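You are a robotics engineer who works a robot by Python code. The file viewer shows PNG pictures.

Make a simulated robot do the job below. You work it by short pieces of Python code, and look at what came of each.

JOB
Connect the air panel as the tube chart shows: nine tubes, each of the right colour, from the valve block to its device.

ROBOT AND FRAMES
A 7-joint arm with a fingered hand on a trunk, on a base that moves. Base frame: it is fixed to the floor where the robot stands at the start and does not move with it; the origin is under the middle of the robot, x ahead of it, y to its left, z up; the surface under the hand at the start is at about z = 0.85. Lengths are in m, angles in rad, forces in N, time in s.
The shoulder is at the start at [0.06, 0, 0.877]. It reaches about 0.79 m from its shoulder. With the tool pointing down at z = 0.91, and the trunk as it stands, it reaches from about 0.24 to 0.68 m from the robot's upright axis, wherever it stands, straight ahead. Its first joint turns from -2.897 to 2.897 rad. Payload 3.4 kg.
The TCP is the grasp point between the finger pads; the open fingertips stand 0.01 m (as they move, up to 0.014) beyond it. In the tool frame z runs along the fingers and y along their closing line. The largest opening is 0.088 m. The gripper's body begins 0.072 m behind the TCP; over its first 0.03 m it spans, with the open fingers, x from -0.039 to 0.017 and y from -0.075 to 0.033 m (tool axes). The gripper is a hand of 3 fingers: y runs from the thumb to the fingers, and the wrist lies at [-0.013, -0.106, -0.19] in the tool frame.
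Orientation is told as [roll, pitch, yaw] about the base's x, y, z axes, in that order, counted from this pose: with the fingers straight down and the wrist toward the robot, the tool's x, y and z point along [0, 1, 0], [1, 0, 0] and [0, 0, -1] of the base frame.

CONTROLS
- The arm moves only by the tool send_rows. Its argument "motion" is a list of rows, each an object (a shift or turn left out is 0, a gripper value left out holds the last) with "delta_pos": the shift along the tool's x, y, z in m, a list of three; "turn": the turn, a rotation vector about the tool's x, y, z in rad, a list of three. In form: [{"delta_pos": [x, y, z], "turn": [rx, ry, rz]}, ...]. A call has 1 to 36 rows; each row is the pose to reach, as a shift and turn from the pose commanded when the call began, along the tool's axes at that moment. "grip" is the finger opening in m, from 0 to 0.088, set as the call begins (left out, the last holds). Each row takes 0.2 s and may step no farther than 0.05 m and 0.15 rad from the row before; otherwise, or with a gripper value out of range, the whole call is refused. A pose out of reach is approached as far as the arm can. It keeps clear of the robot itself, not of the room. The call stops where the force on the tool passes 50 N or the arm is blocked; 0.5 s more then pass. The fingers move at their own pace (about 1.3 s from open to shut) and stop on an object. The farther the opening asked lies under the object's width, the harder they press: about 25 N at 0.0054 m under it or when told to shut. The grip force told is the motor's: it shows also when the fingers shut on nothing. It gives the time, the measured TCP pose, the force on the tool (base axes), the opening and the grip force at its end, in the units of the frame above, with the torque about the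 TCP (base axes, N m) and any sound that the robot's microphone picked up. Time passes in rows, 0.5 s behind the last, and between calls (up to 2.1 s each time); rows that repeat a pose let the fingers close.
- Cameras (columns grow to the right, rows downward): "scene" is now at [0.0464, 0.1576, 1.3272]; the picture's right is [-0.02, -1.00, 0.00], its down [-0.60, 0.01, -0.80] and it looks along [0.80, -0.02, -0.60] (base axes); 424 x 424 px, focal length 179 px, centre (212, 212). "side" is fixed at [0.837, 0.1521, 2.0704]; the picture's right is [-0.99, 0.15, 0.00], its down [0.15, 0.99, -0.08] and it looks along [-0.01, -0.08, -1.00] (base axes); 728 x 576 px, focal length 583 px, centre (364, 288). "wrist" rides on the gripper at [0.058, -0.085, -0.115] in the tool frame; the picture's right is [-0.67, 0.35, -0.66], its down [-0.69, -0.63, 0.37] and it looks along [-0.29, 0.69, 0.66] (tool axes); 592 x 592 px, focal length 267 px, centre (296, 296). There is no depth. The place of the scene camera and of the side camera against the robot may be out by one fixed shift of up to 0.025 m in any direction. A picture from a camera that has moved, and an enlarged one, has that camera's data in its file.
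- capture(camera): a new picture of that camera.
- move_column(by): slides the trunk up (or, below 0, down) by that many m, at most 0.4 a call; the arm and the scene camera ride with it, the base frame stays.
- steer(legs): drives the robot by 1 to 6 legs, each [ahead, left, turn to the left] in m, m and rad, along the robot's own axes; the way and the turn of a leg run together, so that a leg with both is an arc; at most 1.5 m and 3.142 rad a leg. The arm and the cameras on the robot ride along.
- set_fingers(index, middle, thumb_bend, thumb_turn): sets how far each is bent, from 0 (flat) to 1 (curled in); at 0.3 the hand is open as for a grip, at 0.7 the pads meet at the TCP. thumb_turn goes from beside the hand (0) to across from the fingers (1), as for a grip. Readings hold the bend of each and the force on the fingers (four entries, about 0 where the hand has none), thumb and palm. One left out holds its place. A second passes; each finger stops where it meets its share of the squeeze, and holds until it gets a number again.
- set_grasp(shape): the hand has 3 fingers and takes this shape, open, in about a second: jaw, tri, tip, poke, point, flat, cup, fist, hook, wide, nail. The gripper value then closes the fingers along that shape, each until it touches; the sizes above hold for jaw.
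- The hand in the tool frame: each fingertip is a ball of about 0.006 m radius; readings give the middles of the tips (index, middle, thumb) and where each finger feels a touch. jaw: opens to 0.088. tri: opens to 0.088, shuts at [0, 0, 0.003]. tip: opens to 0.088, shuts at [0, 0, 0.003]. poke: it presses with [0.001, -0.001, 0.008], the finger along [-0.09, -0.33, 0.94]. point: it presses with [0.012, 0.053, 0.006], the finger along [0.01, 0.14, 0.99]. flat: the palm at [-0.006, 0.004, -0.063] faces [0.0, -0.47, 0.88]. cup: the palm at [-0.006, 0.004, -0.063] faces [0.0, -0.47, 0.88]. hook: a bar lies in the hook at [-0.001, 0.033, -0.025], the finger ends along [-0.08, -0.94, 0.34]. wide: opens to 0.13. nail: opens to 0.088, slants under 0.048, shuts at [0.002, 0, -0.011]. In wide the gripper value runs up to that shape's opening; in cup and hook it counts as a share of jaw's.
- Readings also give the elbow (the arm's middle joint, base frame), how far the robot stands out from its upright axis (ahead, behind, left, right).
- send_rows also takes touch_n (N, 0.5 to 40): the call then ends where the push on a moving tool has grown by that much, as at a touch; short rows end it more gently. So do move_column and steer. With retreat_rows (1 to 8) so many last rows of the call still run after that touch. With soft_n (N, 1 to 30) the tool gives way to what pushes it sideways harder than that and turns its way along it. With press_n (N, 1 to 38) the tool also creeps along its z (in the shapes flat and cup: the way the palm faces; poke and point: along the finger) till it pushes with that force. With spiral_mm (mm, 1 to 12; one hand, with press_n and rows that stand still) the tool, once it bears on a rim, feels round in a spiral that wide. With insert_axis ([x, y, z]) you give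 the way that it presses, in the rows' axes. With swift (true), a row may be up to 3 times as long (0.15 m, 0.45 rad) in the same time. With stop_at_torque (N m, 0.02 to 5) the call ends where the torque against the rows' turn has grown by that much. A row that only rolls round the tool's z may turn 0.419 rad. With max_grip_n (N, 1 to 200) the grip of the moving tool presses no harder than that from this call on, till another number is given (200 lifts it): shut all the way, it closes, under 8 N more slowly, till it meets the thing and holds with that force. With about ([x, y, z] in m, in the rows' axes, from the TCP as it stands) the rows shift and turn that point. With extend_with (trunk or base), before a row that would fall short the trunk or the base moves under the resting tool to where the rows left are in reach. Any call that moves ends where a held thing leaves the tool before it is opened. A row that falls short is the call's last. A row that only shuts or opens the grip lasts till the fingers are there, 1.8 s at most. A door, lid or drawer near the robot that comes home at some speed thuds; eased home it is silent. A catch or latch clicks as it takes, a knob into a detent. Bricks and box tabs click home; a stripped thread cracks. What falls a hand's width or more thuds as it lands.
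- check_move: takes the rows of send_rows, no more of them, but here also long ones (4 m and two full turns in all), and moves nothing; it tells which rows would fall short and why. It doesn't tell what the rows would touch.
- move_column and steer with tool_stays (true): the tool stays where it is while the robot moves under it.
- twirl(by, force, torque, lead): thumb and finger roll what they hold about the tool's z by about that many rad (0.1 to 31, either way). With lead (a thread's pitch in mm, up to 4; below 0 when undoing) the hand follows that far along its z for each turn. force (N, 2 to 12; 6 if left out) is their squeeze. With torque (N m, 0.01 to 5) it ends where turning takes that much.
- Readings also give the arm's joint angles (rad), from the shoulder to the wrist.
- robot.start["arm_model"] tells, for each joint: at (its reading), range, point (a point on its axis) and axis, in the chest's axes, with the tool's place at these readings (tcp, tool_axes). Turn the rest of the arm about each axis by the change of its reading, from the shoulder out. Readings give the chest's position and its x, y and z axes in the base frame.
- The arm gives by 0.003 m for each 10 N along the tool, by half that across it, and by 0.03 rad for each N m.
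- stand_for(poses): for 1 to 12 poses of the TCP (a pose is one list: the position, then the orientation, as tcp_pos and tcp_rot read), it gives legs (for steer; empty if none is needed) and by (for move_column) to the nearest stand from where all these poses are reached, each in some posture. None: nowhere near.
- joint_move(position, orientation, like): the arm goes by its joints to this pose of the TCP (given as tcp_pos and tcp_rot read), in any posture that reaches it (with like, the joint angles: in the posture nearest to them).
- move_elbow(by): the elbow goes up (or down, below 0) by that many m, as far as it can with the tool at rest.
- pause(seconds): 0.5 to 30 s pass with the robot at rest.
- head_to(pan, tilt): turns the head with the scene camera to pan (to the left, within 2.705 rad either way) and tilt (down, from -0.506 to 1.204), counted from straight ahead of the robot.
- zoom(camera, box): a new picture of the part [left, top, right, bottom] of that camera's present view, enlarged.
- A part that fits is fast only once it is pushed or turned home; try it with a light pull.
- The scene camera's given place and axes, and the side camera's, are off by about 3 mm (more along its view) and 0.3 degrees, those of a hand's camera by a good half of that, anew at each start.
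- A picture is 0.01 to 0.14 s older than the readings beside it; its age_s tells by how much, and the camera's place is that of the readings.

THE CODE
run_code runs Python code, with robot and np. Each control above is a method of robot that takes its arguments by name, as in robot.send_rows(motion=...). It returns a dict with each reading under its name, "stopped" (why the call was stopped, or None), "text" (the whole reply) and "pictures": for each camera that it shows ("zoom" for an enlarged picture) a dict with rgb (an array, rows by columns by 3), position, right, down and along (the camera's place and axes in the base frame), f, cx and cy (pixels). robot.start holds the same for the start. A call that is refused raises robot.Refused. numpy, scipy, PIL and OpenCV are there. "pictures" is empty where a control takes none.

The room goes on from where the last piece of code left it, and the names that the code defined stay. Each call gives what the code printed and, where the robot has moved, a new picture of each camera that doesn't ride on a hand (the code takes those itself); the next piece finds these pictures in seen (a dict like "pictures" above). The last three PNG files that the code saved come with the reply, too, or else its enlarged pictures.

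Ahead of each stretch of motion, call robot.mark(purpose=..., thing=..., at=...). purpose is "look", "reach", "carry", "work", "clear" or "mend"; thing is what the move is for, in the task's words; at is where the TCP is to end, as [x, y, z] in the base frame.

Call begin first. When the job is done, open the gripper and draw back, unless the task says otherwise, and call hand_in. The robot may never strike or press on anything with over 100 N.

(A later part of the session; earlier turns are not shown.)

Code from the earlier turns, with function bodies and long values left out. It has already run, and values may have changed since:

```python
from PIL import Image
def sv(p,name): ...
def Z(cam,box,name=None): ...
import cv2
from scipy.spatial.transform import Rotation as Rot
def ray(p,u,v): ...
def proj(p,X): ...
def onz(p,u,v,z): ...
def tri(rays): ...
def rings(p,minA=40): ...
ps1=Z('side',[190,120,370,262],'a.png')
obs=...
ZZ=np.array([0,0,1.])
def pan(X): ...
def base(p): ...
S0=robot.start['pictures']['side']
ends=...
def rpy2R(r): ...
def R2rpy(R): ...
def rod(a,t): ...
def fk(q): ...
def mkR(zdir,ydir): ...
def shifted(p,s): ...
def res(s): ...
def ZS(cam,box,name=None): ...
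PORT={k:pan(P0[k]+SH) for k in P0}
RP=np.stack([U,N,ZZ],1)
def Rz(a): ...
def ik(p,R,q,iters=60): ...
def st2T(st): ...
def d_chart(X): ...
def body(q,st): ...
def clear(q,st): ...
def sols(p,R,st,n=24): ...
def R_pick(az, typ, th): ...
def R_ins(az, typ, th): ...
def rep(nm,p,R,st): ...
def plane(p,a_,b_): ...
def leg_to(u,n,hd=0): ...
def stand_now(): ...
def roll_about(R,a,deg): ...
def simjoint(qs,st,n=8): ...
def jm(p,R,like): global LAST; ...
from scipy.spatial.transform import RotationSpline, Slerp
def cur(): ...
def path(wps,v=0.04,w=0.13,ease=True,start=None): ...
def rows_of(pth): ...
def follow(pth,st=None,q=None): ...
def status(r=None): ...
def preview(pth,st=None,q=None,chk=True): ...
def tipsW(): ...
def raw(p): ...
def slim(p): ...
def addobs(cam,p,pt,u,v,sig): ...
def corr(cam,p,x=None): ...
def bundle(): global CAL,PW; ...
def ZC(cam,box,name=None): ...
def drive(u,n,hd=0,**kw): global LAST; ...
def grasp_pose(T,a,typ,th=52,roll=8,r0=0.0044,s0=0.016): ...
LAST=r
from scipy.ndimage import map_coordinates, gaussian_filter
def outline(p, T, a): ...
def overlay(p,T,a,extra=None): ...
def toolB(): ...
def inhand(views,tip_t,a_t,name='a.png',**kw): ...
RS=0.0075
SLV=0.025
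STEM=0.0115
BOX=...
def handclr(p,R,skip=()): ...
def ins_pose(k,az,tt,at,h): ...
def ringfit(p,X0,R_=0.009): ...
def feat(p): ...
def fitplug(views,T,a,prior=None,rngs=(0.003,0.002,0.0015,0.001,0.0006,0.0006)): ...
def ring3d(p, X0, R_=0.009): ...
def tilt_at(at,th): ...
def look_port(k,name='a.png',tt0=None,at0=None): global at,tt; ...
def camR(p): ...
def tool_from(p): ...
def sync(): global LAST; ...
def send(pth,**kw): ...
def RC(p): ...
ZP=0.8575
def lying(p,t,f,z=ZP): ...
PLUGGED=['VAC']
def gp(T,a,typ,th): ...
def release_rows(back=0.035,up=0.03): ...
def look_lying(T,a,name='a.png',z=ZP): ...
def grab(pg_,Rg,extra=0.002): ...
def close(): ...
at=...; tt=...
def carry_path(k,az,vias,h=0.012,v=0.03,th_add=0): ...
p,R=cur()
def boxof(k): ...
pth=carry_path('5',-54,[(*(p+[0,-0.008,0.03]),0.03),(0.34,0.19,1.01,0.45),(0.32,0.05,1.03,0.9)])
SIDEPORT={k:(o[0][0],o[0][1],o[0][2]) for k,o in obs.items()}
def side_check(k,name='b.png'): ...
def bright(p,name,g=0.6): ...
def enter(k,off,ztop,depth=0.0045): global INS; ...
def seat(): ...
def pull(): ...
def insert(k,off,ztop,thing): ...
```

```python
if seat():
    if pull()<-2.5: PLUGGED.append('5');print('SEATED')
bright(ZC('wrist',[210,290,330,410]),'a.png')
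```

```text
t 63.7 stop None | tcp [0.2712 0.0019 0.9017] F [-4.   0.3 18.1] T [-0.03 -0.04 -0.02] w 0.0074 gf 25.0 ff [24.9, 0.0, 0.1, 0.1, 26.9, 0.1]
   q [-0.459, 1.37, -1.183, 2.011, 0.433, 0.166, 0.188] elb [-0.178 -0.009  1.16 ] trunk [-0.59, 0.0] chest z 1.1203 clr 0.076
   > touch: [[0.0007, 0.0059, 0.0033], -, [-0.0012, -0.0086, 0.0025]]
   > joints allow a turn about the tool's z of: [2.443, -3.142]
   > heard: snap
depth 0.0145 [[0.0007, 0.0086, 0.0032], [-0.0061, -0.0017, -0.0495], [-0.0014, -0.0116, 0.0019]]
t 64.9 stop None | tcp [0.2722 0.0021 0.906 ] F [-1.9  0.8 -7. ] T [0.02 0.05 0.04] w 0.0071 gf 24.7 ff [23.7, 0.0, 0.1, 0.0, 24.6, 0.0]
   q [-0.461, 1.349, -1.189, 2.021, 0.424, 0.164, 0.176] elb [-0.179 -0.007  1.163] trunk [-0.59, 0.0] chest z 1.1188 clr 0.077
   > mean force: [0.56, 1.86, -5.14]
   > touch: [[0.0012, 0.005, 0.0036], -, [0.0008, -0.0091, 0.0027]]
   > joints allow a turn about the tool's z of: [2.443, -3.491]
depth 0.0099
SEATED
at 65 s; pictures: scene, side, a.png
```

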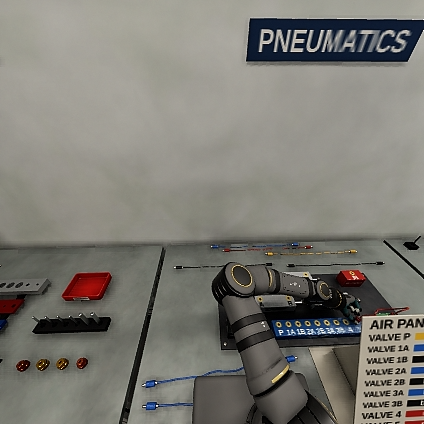

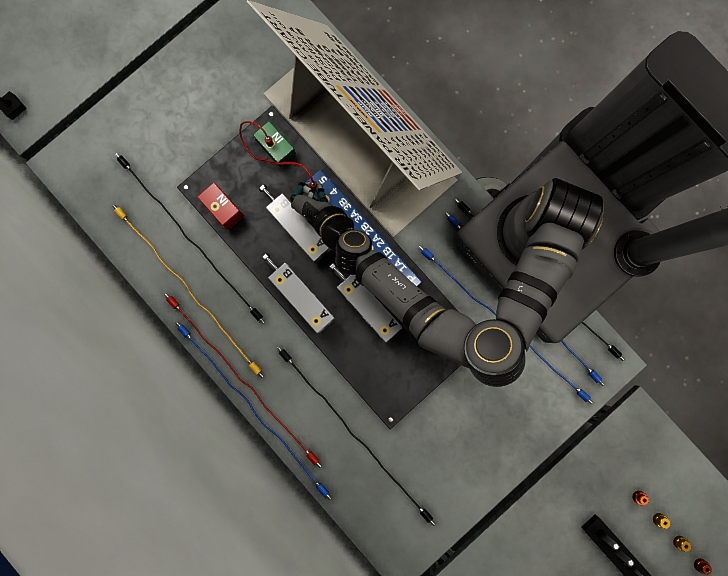

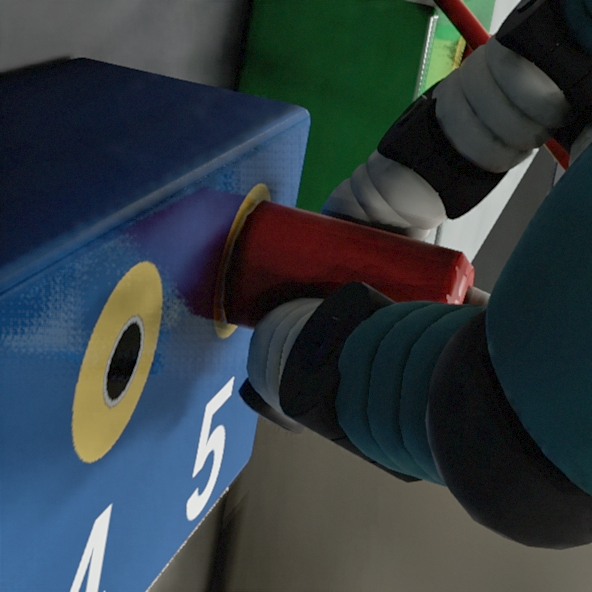

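```python
def side_at(P,hw=45,name=None):
    c=proj(corr('side',S0),base(P));return ZC('side',[int(c[0])-hw,int(c[1])-int(hw*0.8),int(c[0])+hw,int(c[1])+int(hw*0.8)],name)
def known_lying(key,name='a.png'):
    q,t,f=ends[key];q=corr('side',q);T=pan(onz(q,*t,ZP));F=pan(onz(q,*f,ZP));v=side_at((T+F)/2)
    T,a=lying(v,proj(v,base(T)),proj(v,base(F)));Image.fromarray(overlay(v,base(T),RP@a)).save(name);return T,a
def release(thing,back=0.035,up=0.04,side=(0,0,0),grip=0.032):
    rel,st0,pb_=release_rows(back,up);R=st0[1];pb_=pb_+side
    robot.mark(purpose='clear',thing=thing,at=list(base(pb_)))
    return send(rel+path([(pb_,R)],v=0.024,start=st0),grip=grip)
def reach_path(pg_,Rg,vias,v=0.04,h=0.012,show=True):
    p,R=cur();sl=Slerp([0,1],Rot.from_matrix([R,Rg]))
    wps=[(np.array(x[:3]),x[3] if np.ndim(x[3]) else sl(x[3]).as_matrix()) for x in vias]+[(pg_+[0,0,0.045]-0.015*Rg[:,2],Rg),(pg_+[0,0,h],Rg)]
    pth=path(wps,v=v);f=follow(pth+[(pg_,Rg)])
    print(len(pth),'rows ok',all(x[1] for x in f),'chart %.3f'%min(x[2] for x in f),'hand',min(handclr(*x) for x in pth),'at grasp',handclr(pg_,Rg),'q',f[-1][0].round(2),'maxdq %.2f'%np.abs(np.diff([x[0] for x in f],axis=0)).max(),'elbow',body(f[-1][0],stand_now())[2][3].round(2))
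    return pth
T,a=known_lying('rB_L')
r=release('red tube at VALVE 5')
pg_,Rg,tip_t,a_t=gp(T,a,'B',48)
pth=reach_path(pg_,Rg,[(0.07,0.2,1.02,0.5)])
```

```text
clicks [-0.1648  0.3703  0.8575] len 0.0430 az -178.6 | fit [-0.1651  0.3716  0.8575] az 179.5
t 67.0 stop None | tcp [0.2545 0.0211 0.9703] F [ 0.  -0.1  0.3] T [ 0.02 -0.01  0.01] w 0.034 gf 0.0 ff [0.0, 0.0, 0.1, 0.0, 0.0, 0.0]
   q [-0.571, 1.246, -1.34, 2.026, 0.403, 0.311, 0.084] elb [-0.2   -0.022  1.193] trunk [-0.59, 0.0] chest z 1.1183 clr 0.108
   > joints allow a turn about the tool's z of: [2.269, -2.967]
18 rows ok True chart 0.105 hand (0.0226, 'wall', 4) at grasp (0.0226, 'wall', 4) q [ 0.09  1.3  -0.16  0.94  1.46  0.77 -0.91] maxdq 0.15 elbow [-0.07  0.01  1.16]
at 67 s; pictures: scene, side, a.png
```

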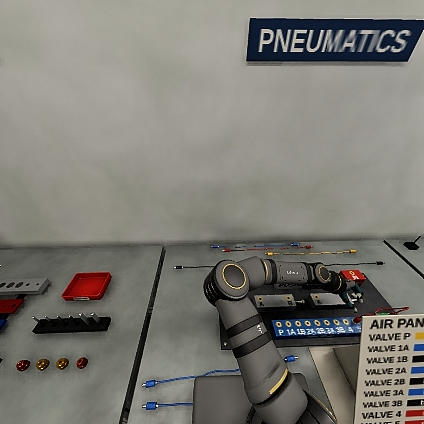

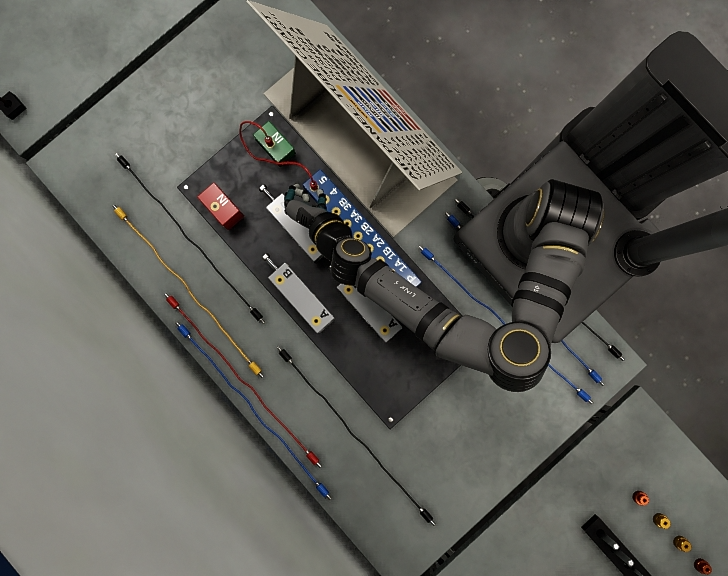

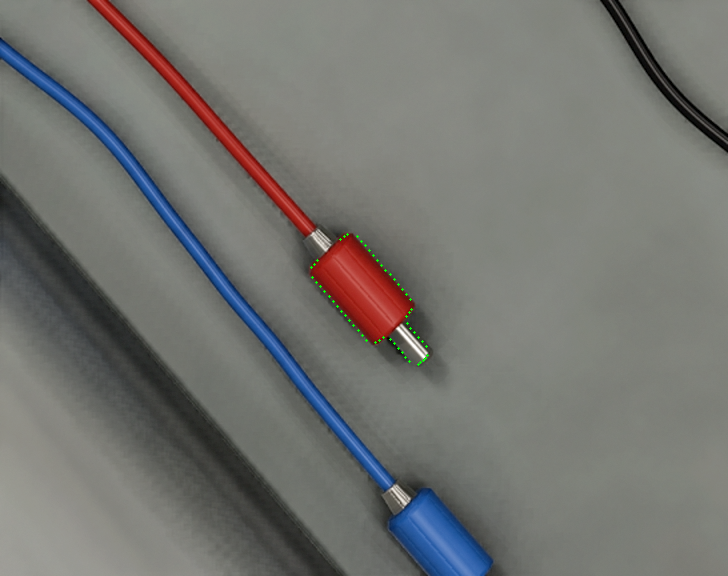

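```python
robot.mark(purpose='reach',thing='second red tube',at=list(base(pg_)))
r=send(pth,grip=0.026)
Tw,aw=look_lying(T,a)
```

```text
t 71.1 stop None | tcp [-0.1414  0.3703  0.8691] F [-0.4  0.1  0.5] T [-0.02  0.01  0.02] w 0.0273 gf 0.1 ff [0.1, 0.0, 0.0, 0.0, 0.1, 0.1]
   q [0.089, 1.271, -0.147, 0.948, 1.428, 0.773, -0.883] elb [-0.064  0.002  1.162] trunk [-0.59, 0.0] chest z 1.1169 clr 0.106
   > joints allow a turn about the tool's z of: [1.047, -0.524]
wrist fit [-0.1658  0.3727  0.8575] d [-0.0007  0.0011  0.    ] az -179.6 [-1.     -0.0062 -0.0024]
at 71 s; pictures: scene, side, a.png
```

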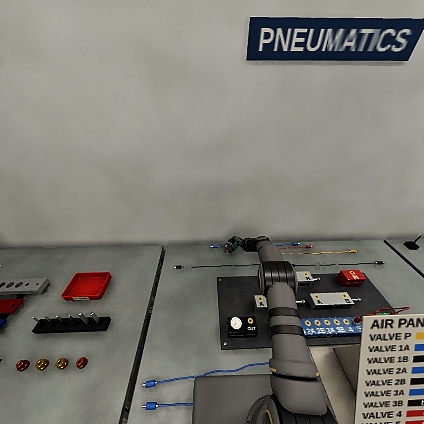

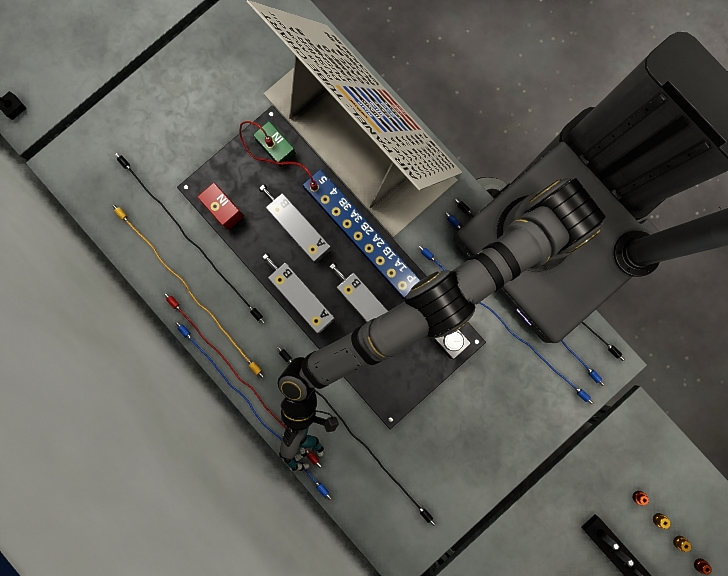

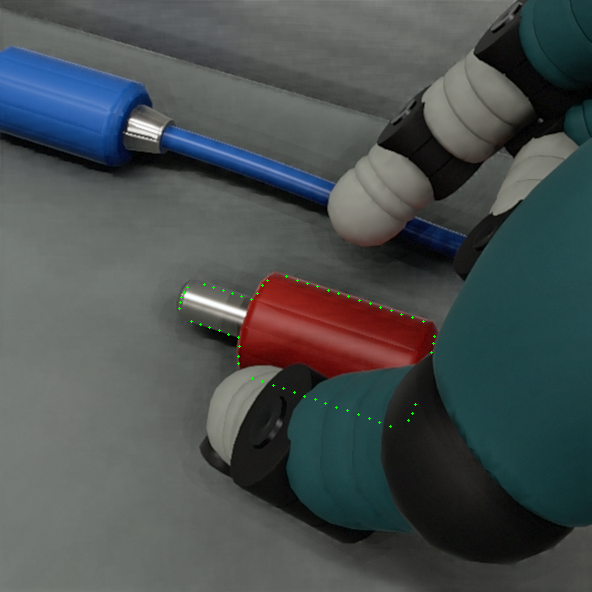

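```python
def pick(T,a,typ,th,zt=ZP):
    global tt,at,pg_,Rg,tip_t,a_t
    pg_,Rg,tip_t,a_t=gp(T,a,typ,th);grab(pg_,Rg)
    if max(tipsW()[[0,2]][:,2])<zt+0.0028:
        r=close()
        if r['grasp_force']<8: r=send([cur()]*2)
        v=ZC('wrist',[225,305,325,405] if typ=='B' else [235,295,335,395]);tt,at=inhand([v],tip_t,a_t);return True
    print('TOO HIGH');return False
if pick(T,a,'B',48):
    p,R=cur()
    pth=carry_path('4',-54,[(*(p+[0,-0.006,0.05]),0.03),(0.02,0.27,1.09,0.35),(0.24,0.11,1.13,0.85)])
```

```text
t 73.0 stop stopped in row 5: the force on the tool changed by as much as was asked; the commanded pose now lies on the row's line, as far along as the tool got | tcp [-0.1385  0.3714  0.8605] F [ 0.3 -0.2 -0.1] T [0.   0.   0.02] w 0.0275 gf 0.2 ff [0.0, 0.0, 0.0, 0.1, 0.2, 0.0]
   q [0.099, 1.292, -0.138, 0.939, 1.435, 0.764, -0.899] elb [-0.061  0.003  1.156] trunk [-0.59, 0.0] chest z 1.1169 clr 0.105
   > joints allow a turn about the tool's z of: [1.047, -0.349]
   > stopped in row 5: the force on the tool changed by as much as was asked; the commanded pose now lies on the row's line, as far along as the tool got
tips z [np.float64(0.856), np.float64(0.8575)]
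t 74.8 stop None | tcp [-0.1382  0.3717  0.8601] F [-0.   0.4  0. ] T [ 0.05  0.04 -0.04] w 0.0129 gf 10.8 ff [9.3, 0.2, 0.0, 0.1, 9.5, 0.0]
   q [0.099, 1.295, -0.138, 0.934, 1.435, 0.764, -0.897] elb [-0.063  0.005  1.155] trunk [-0.59, 0.0] chest z 1.1169 clr 0.105
   > mean force: [0.08, -0.12, 0.51]
   > touch: [[0.0005, 0.0081, 0.0032], -, [0.0, -0.0066, 0.0023]]
   > joints allow a turn about the tool's z of: [1.047, -0.349]
[[-0.0009, 0.01, 0.0024], [-0.0069, -0.0032, -0.0445], [0.0009, -0.0119, 0.0018]]
tip_t [ 0.0194 -0.0001  0.0178] a_t [0.6843 0.0314 0.7285] theta 43.2 tip(panel) [-0.1644  0.3709  0.8582] axis [-0.9956  0.0399 -0.0846]
4 -54 30 rows ok True chart 0.070 hand (0.0086, 'plug5', 3) seat (0.005, 'plug5', 3) q [-0.46  1.12 -1.13  2.09  0.16  0.19  0.28] maxdq 0.15
at 75 s; pictures: scene, side, a.png
```

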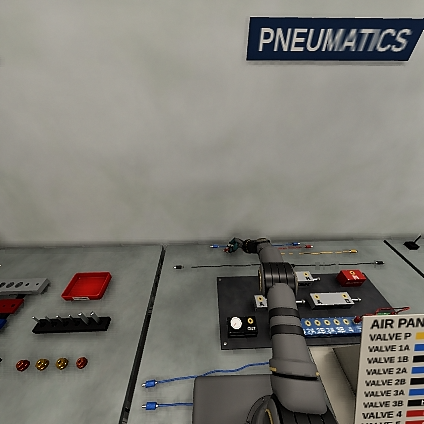

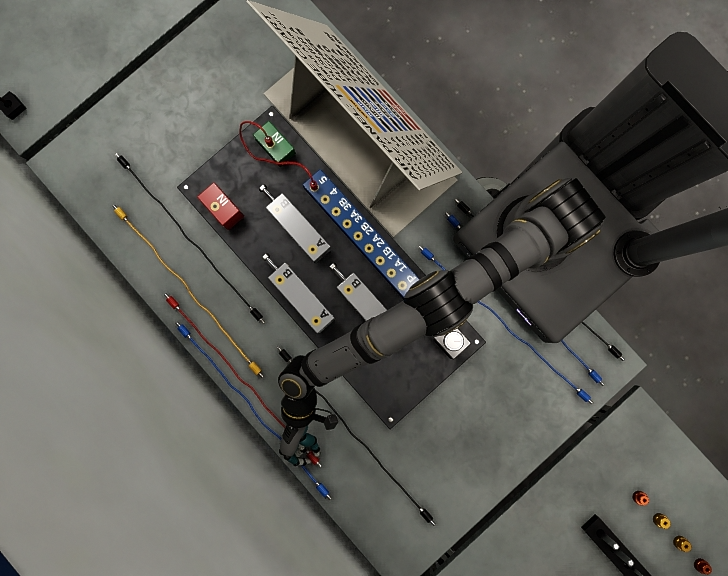

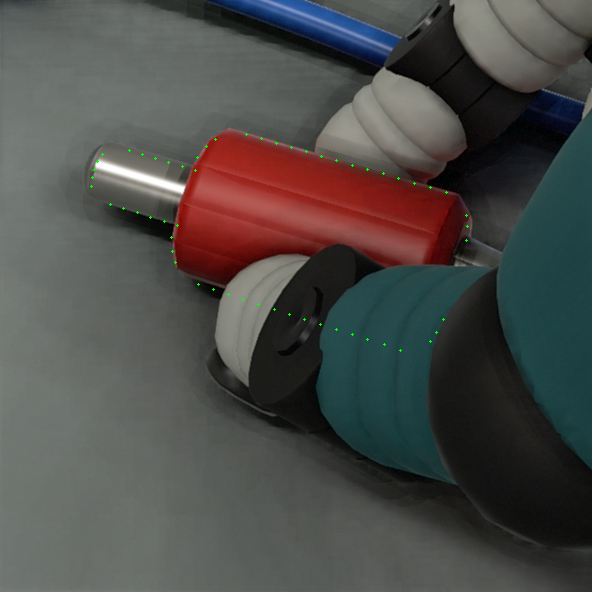

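```python
at=tilt_at(np.array([at[0],0.0,at[2]]),47)
pth=carry_path('4',-50,[(*(p+[0,-0.006,0.05]),0.03),(0.03,0.27,1.09,0.35),(0.25,0.11,1.13,0.85)])
robot.mark(purpose='carry',thing='red tube to VALVE 4',at=list(base(pth[-1][0])))
r=send(pth)
Xr,v=look_port('4');print(LAST['fingertips'])
off=side_check('4')
ZC('side',[130,110,380,340],'c.png');
```

```text
4 -50 30 rows ok True chart 0.072 hand (0.012, 'plug5', 3) seat (0.0089, 'plug5', 3) q [-0.53  1.2  -1.15  2.13  0.19  0.13  0.27] maxdq 0.15
t 81.3 stop None | tcp [ 0.2349 -0.0016  0.9309] F [-0.7 -0.7 -0.2] T [0.04 0.01 0.03] w 0.013 gf 11.4 ff [9.2, 0.0, 0.1, 0.0, 9.2, 0.1]
   q [-0.56, 1.122, -1.21, 2.154, 0.145, 0.164, 0.25] elb [-0.196 -0.035  1.22 ] trunk [-0.59, 0.0] chest z 1.1174 clr 0.080
   > touch: [[-0.0005, 0.0085, 0.0026], -, [0.0011, -0.007, 0.0014]]
   > joints allow a turn about the tool's z of: [2.967, -3.665]
tip_t [ 0.0238 -0.0013  0.013 ] a_t [ 0.8308 -0.0121  0.5564] theta 56.2 tip(panel) [0.2296 0.0026 0.9049] axis [-0.1144  0.1197 -0.9862]
ring [0.2362 0.0009 0.8925] model [0.2368 0.0001 0.893 ] ring-tip [ 0.0066 -0.0017 -0.0124]
[[-0.0009, 0.01, 0.0024], [-0.0069, -0.0026, -0.0485], [0.0009, -0.0119, 0.0018]]
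side: port-tip [ 0.0036 -0.0014] side-hand [ 0.0035 -0.0011]
at 81 s; pictures: scene, side, a.png, b.png, c.png
```

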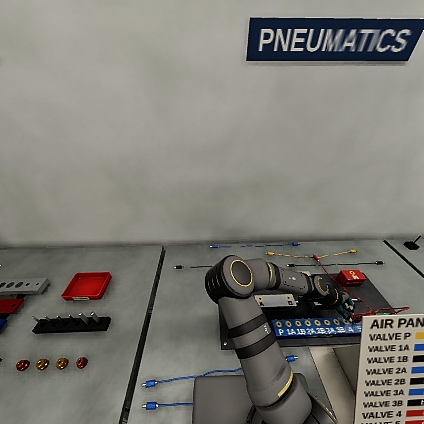

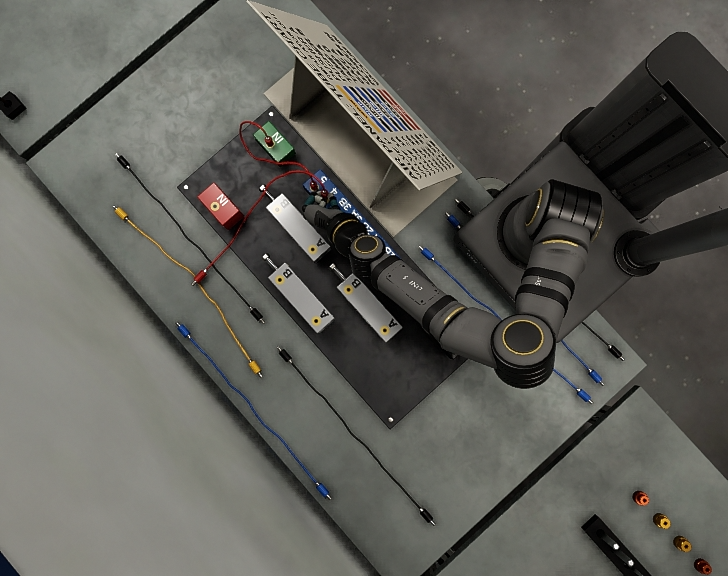

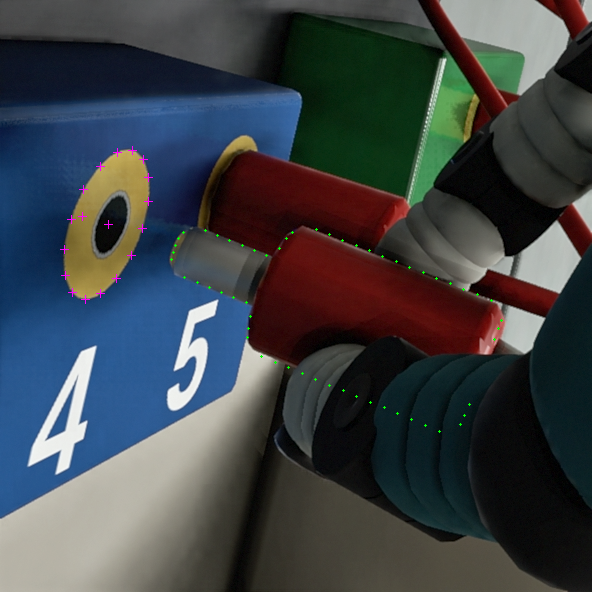

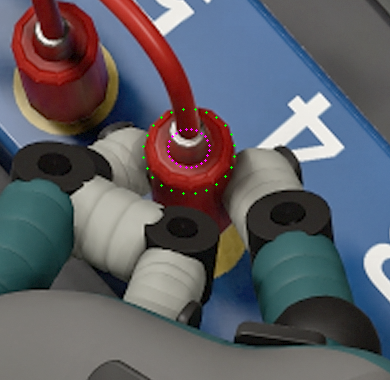

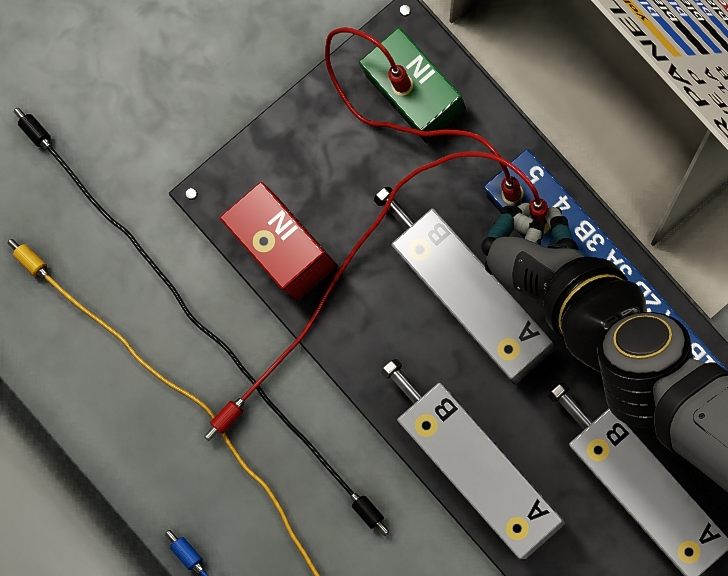

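```python
def enter(k,off,ztop,depth=0.0045,frac=0.85):
    global INS
    p,R=cur();T=p+R@tt;a=R@at;ax=np.cross(a,-ZZ);Rn=Rot.from_rotvec(ax*frac).as_matrix()@R
    h0=T[2]-ztop;X=np.array([T[0]+off[0],T[1]+off[1],ztop]);INS=(k,X,Rn)
    hc=handclr(X+[0,0,-0.015]-Rn@tt,Rn,skip=boxof(k));print('seat clearance',hc)
    if hc[0]<0.0 and not hc[1].startswith('plug'): print('NO ROOM');return False
    n=int(max(2,np.ceil(np.linalg.norm(ax)/0.05),np.ceil((h0-0.004)/0.005),np.ceil(np.linalg.norm(off[:2])/0.003)));sl=Slerp([0,1],Rot.from_matrix([R,Rn]));pth=[]
    for s in np.linspace(0,1,n+1)[1:]:
        Q=sl(s).as_matrix();pth.append((T+(X+[0,0,0.004]-T)*s-Q@tt,Q))
    pth+=[(X+[0,0,h]-Rn@tt,Rn) for h in (0.0025,0.001,-0.0005,-0.002,-0.0033,-depth)]
    r=send(pth,touch_n=5)
    p,R=cur();dp=ztop-(p+R@tt)[2];F=RP.T@np.array(r['contact_force']);print('depth %.4f'%dp)
    return dp>0.0022
insert('4',[0.0043,-0.0015],0.8925,'red tube into VALVE 4')
tv=side_at([0.28,0.31,ZP],40,'b.png')
```

```text
seat clearance (0.009, 'plug5', 3)
t 83.8 stop stopped in row 10: the force on the tool changed by as much as was asked; the commanded pose now lies on the row's line, as far along as the tool got | tcp [ 0.2384 -0.0009  0.9179] F [0.4 0.3 0. ] T [0.04 0.02 0.02] w 0.0128 gf 17.5 ff [15.5, 0.0, 0.0, 0.0, 15.5, 0.0]
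   q [-0.611, 1.33, -1.201, 2.101, 0.168, 0.222, 0.325] elb [-0.215 -0.021  1.167] trunk [-0.591, -0.001] chest z 1.1172 clr 0.085
   > touch: [[0.0013, 0.0089, 0.0029], -, [-0.0008, -0.0055, 0.0006]]
   > joints allow a turn about the tool's z of: [2.793, -3.665]
   > stopped in row 10: the force on the tool changed by as much as was asked; the commanded pose now lies on the row's line, as far along as the tool got
depth -0.0003
at 85 s; pictures: scene, side, a.png, b.png
```

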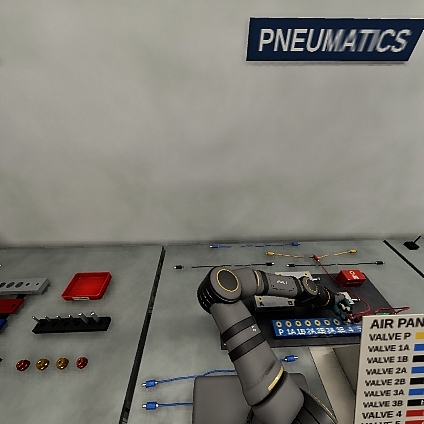

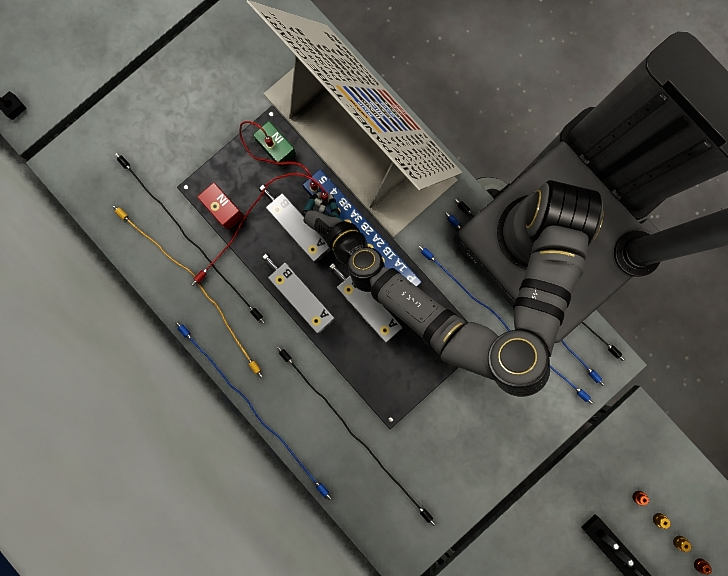

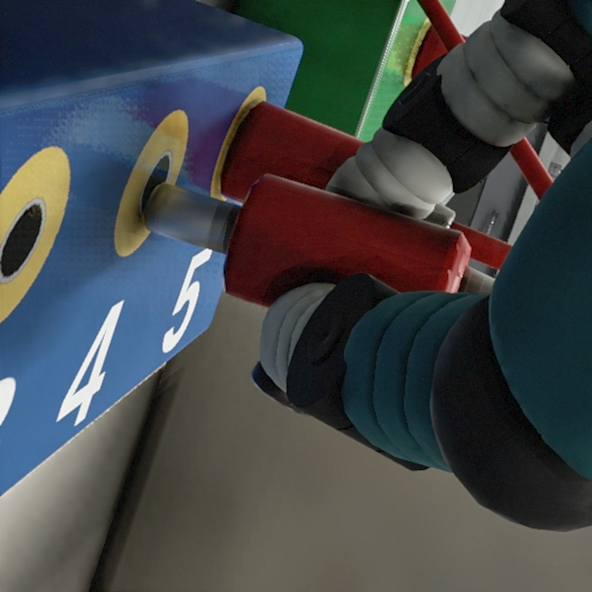

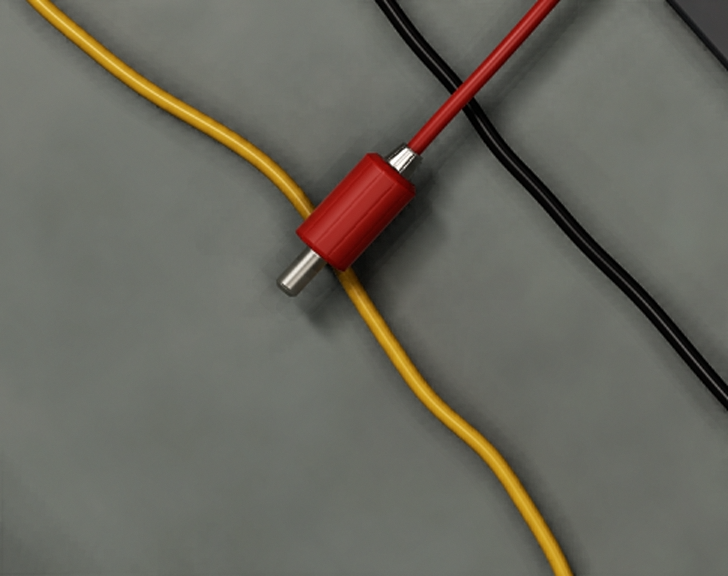

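```python
print('target',INS[1],'tcp',cur()[0],'tip by old tt',cur()[0]+cur()[1]@tt)
Xr,v=look_port('4');print(LAST['fingertips'])
off=side_check('4')
```

```text
target [0.2339 0.0011 0.8925] tcp [ 0.2355 -0.0013  0.9197] tip by old tt [0.2327 0.0006 0.8928]
tip_t [ 0.0244 -0.0007  0.012 ] a_t [ 0.8896 -0.0545  0.4535] theta 63.0 tip(panel) [0.2325 0.0018 0.8929] axis [-0.1236  0.0869 -0.9885]
ring [0.2343 0.0009 0.8928] model [0.2368 0.0001 0.893 ] ring-tip [ 0.0018 -0.001  -0.0001]
[[0.0022, 0.0099, 0.0034], [-0.0069, -0.0026, -0.0485], [-0.0021, -0.0086, 0.0014]]
side: port-tip [ 0.0039 -0.0014] side-hand [ 0.0004 -0.0003]
at 85 s; pictures: a.png, b.png
```

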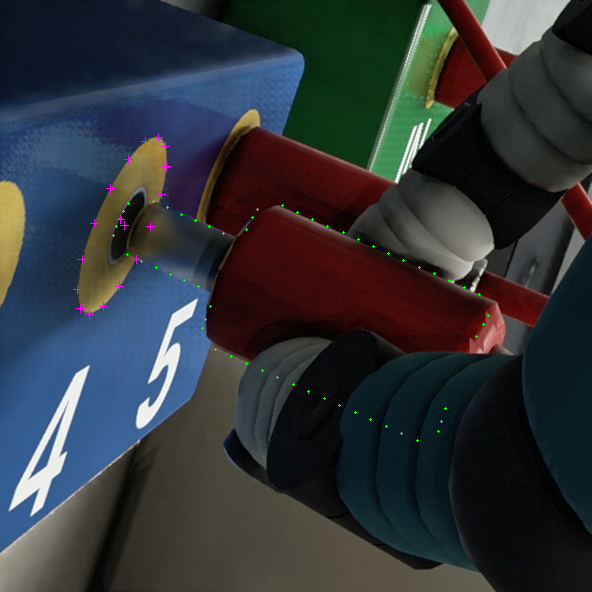

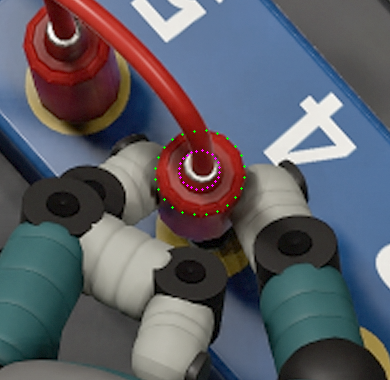

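```python
def edge_score(p,lab,T,a):
    P,Nn=outline(p,T,a);sc=p['f']/np.linalg.norm(T-p['position']);d_=max(1.5,0.00025*sc)
    def samp(Q): return np.stack([map_coordinates(lab[...,i],[Q[:,1]-.5,Q[:,0]-.5],order=1,mode='nearest') for i in range(3)],-1)
    G=samp(P+d_*Nn)-samp(P-d_*Nn);gm=G.mean(1,keepdims=True);g=np.sqrt(1.5*gm[:,0]**2+6*((G-gm)**2).sum(1))
    return np.minimum(g,18).mean()
def inhand(views,tip_t,a_t,name='a.png',**kw):
    p,R=toolB();ft=np.array(LAST['fingertips']);ym=(ft[0,1]+ft[2,1])/2+0.0007;dy=ft[0]-ft[2];dy/=np.linalg.norm(dy)
    def prior(T,a):
        Tt=R.T@(T-p);at=R.T@a;mid=Tt-at*((Tt-(ft[0]+ft[2])/2)@at)
        return [(mid[1]-ym)/0.001]*25+[(at@dy)/0.08]*4
    lab=feat(views[0]);cands=[];c_=(ft[0]+ft[2])/2;c_[1]=ym;th0=np.arctan2(a_t[0],a_t[2]);s0=(tip_t-c_)@a_t
    for dth in np.radians(np.arange(-14,14.1,2)):
        a_=np.array([np.sin(th0+dth),0,np.cos(th0+dth)]);a_-=dy*(a_@dy);a_/=np.linalg.norm(a_);r_=np.cross(a_,dy)
        for ds in np.arange(-0.004,0.0041,0.0007):
            for dr in np.arange(-0.0035,0.0036,0.0007):
                t_=c_+a_*(s0+ds)+r_*dr;cands.append((edge_score(views[0],lab,p+R@t_,R@a_),t_,a_))
    cands.sort(key=lambda x:-x[0]);res=[]
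    for sc,t_,a_ in cands[:4]:
        T,a=fitplug(views,p+R@t_,R@a_,prior,rngs=(0.001,0.0007,0.0005));res.append((edge_score(views[0],lab,T,a),T,a))
    sc,T,a=max(res,key=lambda x:x[0])
    Image.fromarray(overlay(views[0],T,a)).save(name)
    tt,at=R.T@(T-p),R.T@a;print('score %.1f'%sc,'tip_t',tt,'a_t',at,'theta %.1f'%np.degrees(np.arctan2(at[0],at[2])),'tip(panel)',pan(T),'axis',RP.T@a);return tt,at
import time;t0=time.time()
sync();print(cur()[0])
Xr,v=look_port('4');off=side_check('4');print(time.time()-t0)
```

```text
[ 0.2353 -0.0014  0.92  ]
score 12.9 tip_t [ 0.0259 -0.0039  0.0071] a_t [ 0.9494 -0.1998  0.2422] theta 75.7 tip(panel) [0.2267 0.0035 0.8947] axis [-0.3685  0.1521 -0.9171]
ring [0.2344 0.0009 0.8928] model [0.2368 0.0001 0.893 ] ring-tip [ 0.0077 -0.0026 -0.0019]
side: port-tip [ 0.0117 -0.0033] side-hand [-0.0017 -0.0001]
8.063878297805786
at 85 s; pictures: a.png, b.png
```

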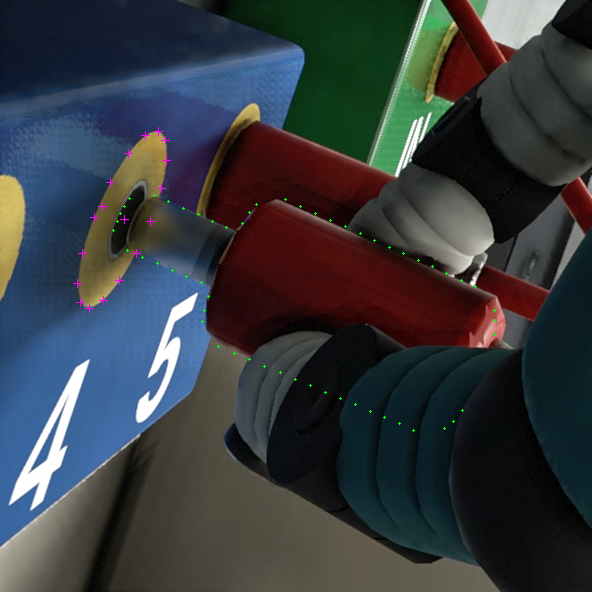

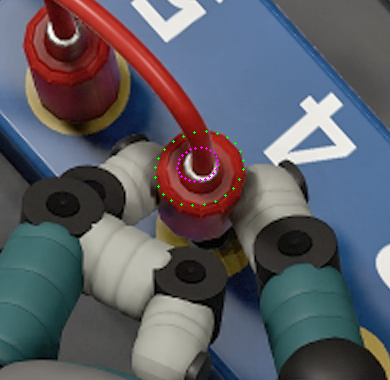

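```python
def samp(lab,Q): return np.stack([map_coordinates(lab[...,i],[Q[:,1]-.5,Q[:,0]-.5],order=1,mode='nearest') for i in range(3)],-1)
def top_outline(v,T,a):
    # outline of the sleeve seen nearly end-on: far half of the top rim, near half of the bottom rim, two sides
    e1=np.cross(a,[1,0,0]);e1/=np.linalg.norm(e1);e2=np.cross(a,e1);ph=np.linspace(0,2*np.pi,36,endpoint=False);E=np.outer(np.cos(ph),e1)+np.outer(np.sin(ph),e2)
    C1=T-a*(STEM+SLV-0.001);C0=T-a*(STEM+0.001);c1,c0=proj(v,C1),proj(v,C0);ax=(c0-c1)/(np.linalg.norm(c0-c1)+1e-9)
    P1=proj(v,C1+RS*E);P0_=proj(v,C0+RS*E);Nn=P1-c1;Nn/=np.linalg.norm(Nn,axis=1)[:,None];k=Nn@ax
    return P1,P0_,Nn,k
vs=side_at([0.237,0.0,0.91],24)
im=(255*(vs['rgb']/255.)**0.55).astype(np.uint8);Image.fromarray(im).save('a.png');print(vs['f'])
for k in ('4','5'):
    q,u_,v_=SIDEPORT[k];Xp=onz(corr('side',q),u_,v_,0.8925);print(k,proj(vs,[Xp,Xp+[0,0,0.0125],Xp+[0,0,0.025],Xp+[0,0,0.0365]]).round(0).tolist())
vw=ZC('wrist',[222,305,292,375]);bright(vw,'b.png',0.5)
```

```text
8839.8
4 [[382.0, 325.0], [376.0, 304.0], [370.0, 282.0], [364.0, 262.0]]
5 [[217.0, 141.0], [210.0, 118.0], [202.0, 94.0], [194.0, 72.0]]
at 85 s; pictures: a.png, b.png
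```

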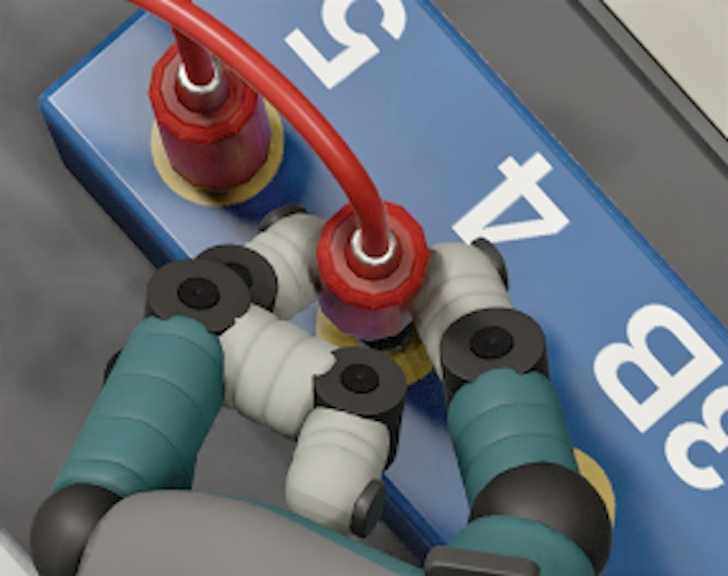

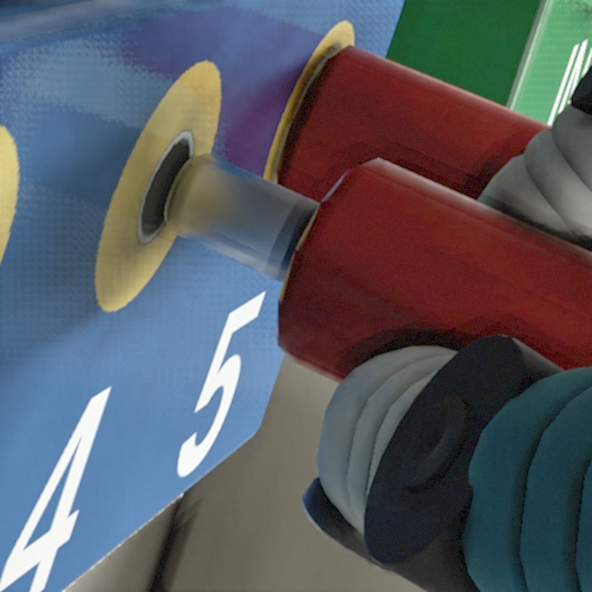

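```python
sync();p,R=cur();ft=np.array(LAST['fingertips']);c_=(ft[0]+ft[2])/2
aP=np.array([0.113,0.012,-0.9935]);at=R.T@aP;pin=p+R@c_;tt=c_+at*(pin[2]-0.8931)/0.9935;print(tt,at,p+R@tt)
robot.mark(purpose='mend',thing='red tube into VALVE 4',at=list(base(p+[-0.002,0.001,-0.012])))
def reenter(k,off,ztop,frac=0.85,lift=0.003):
    global INS
    p,R=cur();T=p+R@tt;a=R@at;ax=np.cross(a,-ZZ);Rn=Rot.from_rotvec(ax*frac).as_matrix()@R
    X=np.array([T[0]+off[0],T[1]+off[1],ztop]);INS=(k,X,Rn);Rm=Slerp([0,1],Rot.from_matrix([R,Rn]))(0.5).as_matrix()
    pth=[(p+[0,0,lift*0.8],R),((T+X)/2+[0,0,lift]-Rm@tt,Rm),(X+[0,0,lift]-Rn@tt,Rn),(X+[0,0,lift]-Rn@tt,Rn)]
    send(pth)
reenter('4',[-0.0035,0.0008],0.8928)
vs=side_at([0.237,0.0,0.91],24);bright(vs,'a.png',0.55);vw=ZC('wrist',[222,305,292,375]);bright(vw,'b.png',0.5)
p,R=cur();print(p+R@tt,INS[1],LAST['fingertips'])
```

```text
[0.0199 0.0027 0.0185] [0.7743 0.0795 0.6277] [ 0.24   -0.0021  0.8931]
t 85.5 stop None | tcp [0.2367 0.0005 0.9211] F [-0.3 -1.1 -0.4] T [ 0.01  0.01 -0.03] w 0.0119 gf 11.2 ff [8.6, 0.0, 0.0, 0.0, 8.7, 0.0]
   q [-0.548, 1.192, -1.187, 2.086, 0.122, 0.244, 0.232] elb [-0.197 -0.027  1.204] trunk [-0.591, -0.001] chest z 1.1173 clr 0.089
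   > touch: [[0.0015, 0.0088, 0.0035], -, [0.0019, -0.0066, 0.0017]]
   > joints allow a turn about the tool's z of: [2.618, -3.142]
[ 0.2381 -0.0005  0.8961] [ 0.2365 -0.0013  0.8928] [[-0.0001, 0.0111, 0.0018], [-0.0069, -0.0026, -0.0485], [0.0028, -0.0097, 0.0013]]
at 86 s; pictures: scene, side, a.png, b.png
```

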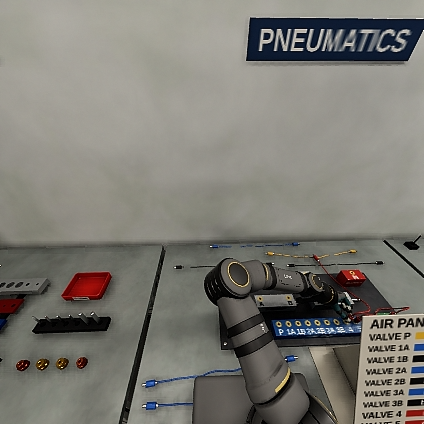

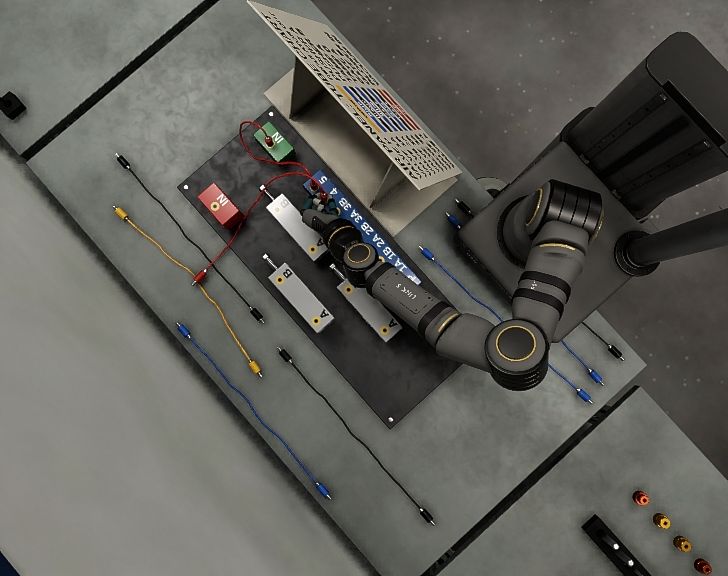

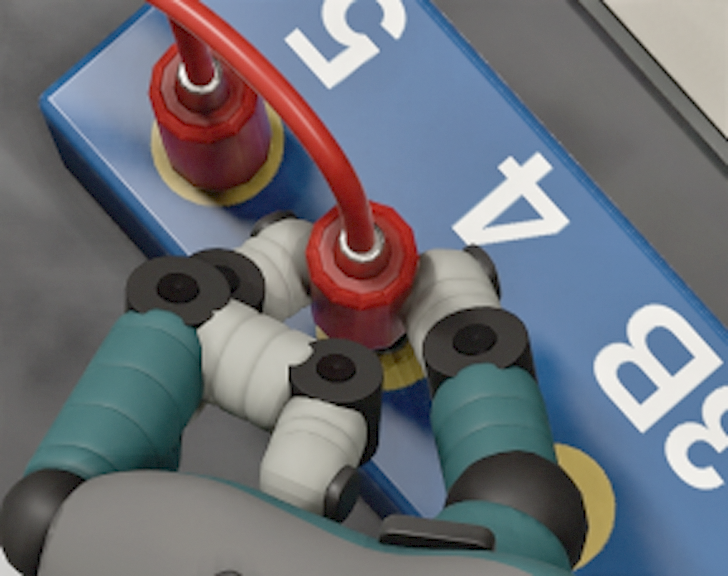

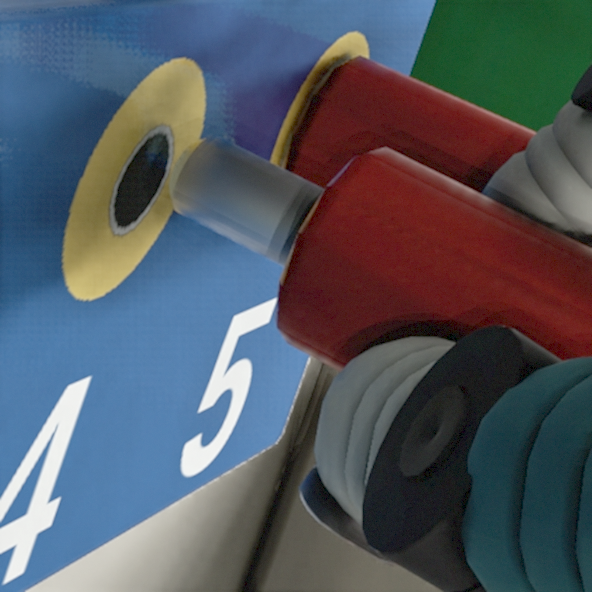

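```python
sync();p,R=cur();at=R.T@np.array([0.05,0.04,-0.998]);tt=R.T@(np.array([0.2382,-0.0003,0.8948])-p)
robot.mark(purpose='work',thing='red tube into VALVE 4',at=list(base(p+[-0.0017,-0.001,-0.013])))
def enter2(k,off,ztop,depth=0.0045):
    global INS
    p,R=cur();T=p+R@tt;X=np.array([T[0]+off[0],T[1]+off[1],ztop]);INS=(k,X,R);h0=T[2]-ztop
    hs=[h0,h0-0.0003]+[h for h in (0.004,0.0025,0.001) if h<h0-0.001]+[-0.0005,-0.002,-0.0033,-depth]
    r=send([(X+[0,0,h]-R@tt,R) for h in hs],touch_n=5)
    p,R=cur();dp=ztop-(p+R@tt)[2];print('depth %.4f'%dp);return dp>0.0022
def finish(k):
    if seat():
        if pull()<-2.5: PLUGGED.append(k);print('SEATED',k)
if enter2('4',[-0.0017,-0.001],0.8928): finish('4')
vw=ZC('wrist',[215,295,315,395]);bright(vw,'a.png',0.5)
```

```text
t 88.2 stop stopped in row 7: the force on the tool changed by as much as was asked; the commanded pose now lies on the row's line, as far along as the tool got | tcp [0.2347 0.0002 0.9173] F [0.2 0.6 2.4] T [ 0.02 -0.01  0.  ] w 0.0106 gf 25.0 ff [23.2, 0.1, 0.1, 0.1, 23.1, 0.0]
   q [-0.546, 1.201, -1.178, 2.086, 0.127, 0.241, 0.239] elb [-0.197 -0.025  1.199] trunk [-0.59, 0.0] chest z 1.1173 clr 0.087
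   > touch: [[-0.0005, 0.009, 0.003], -, [-0.0004, -0.0058, 0.002]]
   > joints allow a turn about the tool's z of: [2.793, -3.316]
   > stopped in row 7: the force on the tool changed by as much as was asked; the commanded pose now lies on the row's line, as far along as the tool got
depth 0.0029
t 90.2 stop stopped in row 7: the force on the tool changed by as much as was asked; the commanded pose now lies on the row's line, as far along as the tool got | tcp [0.236  0.0045 0.9112] F [1.5 1.2 2.4] T [ 0.05 -0.05  0.01] w 0.0108 gf 25.3 ff [23.2, 0.1, 0.0, 0.1, 21.8, 0.0]
   q [-0.543, 1.227, -1.168, 2.07, 0.138, 0.236, 0.258] elb [-0.196 -0.02   1.193] trunk [-0.591, -0.001] chest z 1.1171 clr 0.090
   > touch: [[0.0005, 0.0116, 0.0034], -, [-0.0047, -0.0021, -0.0006]]
   > joints allow a turn about the tool's z of: [2.793, -3.142]
   > stopped in row 7: the force on the tool changed by as much as was asked; the commanded pose now lies on the row's line, as far along as the tool got
depth 0.0095 [[0.0004, 0.0136, 0.0039], [-0.0063, -0.0015, -0.0494], [-0.0049, -0.005, 0.0001]]
at 90 s; pictures: scene, side, a.png
```

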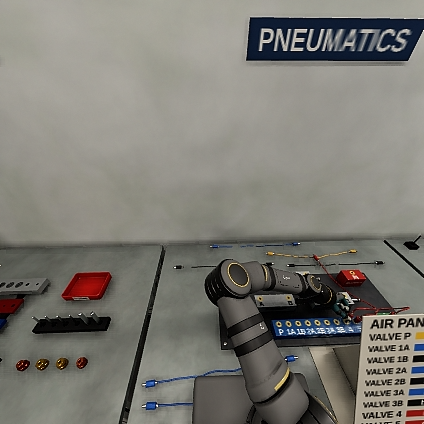

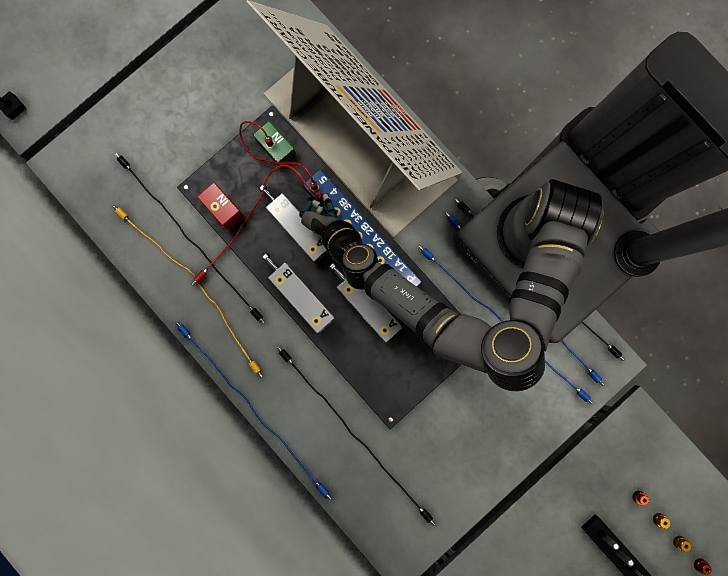

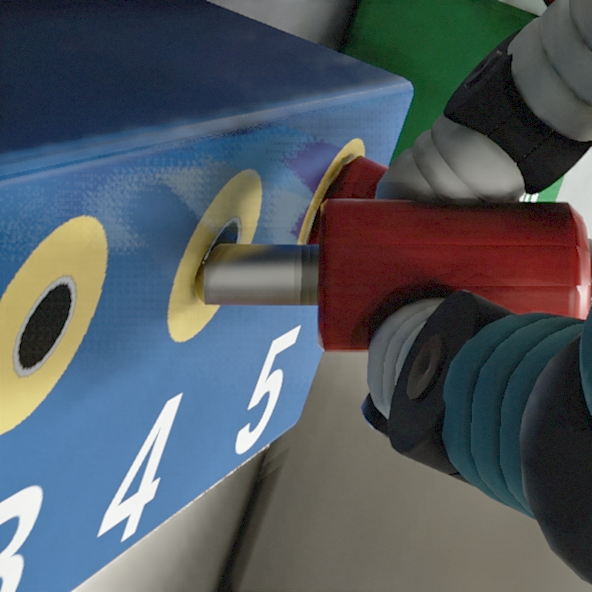

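```python
sync();p,R=cur()
robot.mark(purpose='mend',thing='red tube into VALVE 4',at=list(base(p+[0,-0.002,0.013])))
r=send([(p+[0,-0.0005,0.004],R),(p+[0,-0.0015,0.009],R),(p+[0,-0.002,0.013],R),(p+[0,-0.002,0.013],R)]);print(r['fingertips'])
vs=side_at([0.237,0.0,0.91],24);bright(vs,'a.png',0.55);vw=ZC('wrist',[215,295,325,405]);bright(vw,'b.png',0.5)
```

```text
t 91.4 stop None | tcp [0.2358 0.0009 0.9251] F [ 1.  -0.3 -0.5] T [ 0.    0.   -0.01] w 0.012 gf 10.6 ff [9.8, 0.0, 0.0, 0.0, 9.8, 0.1]
   q [-0.559, 1.189, -1.196, 2.093, 0.12, 0.244, 0.236] elb [-0.198 -0.03   1.201] trunk [-0.591, -0.001] chest z 1.1173 clr 0.089
   > touch: [[0.0003, 0.0086, 0.0024], -, [-0.0019, -0.0046, 0.0012]]
   > joints allow a turn about the tool's z of: [2.793, -3.316]
[[0.0, 0.0123, 0.0029], [-0.0067, -0.002, -0.0505], [-0.0026, -0.0088, 0.0014]]
at 91 s; pictures: scene, side, a.png, b.png
```

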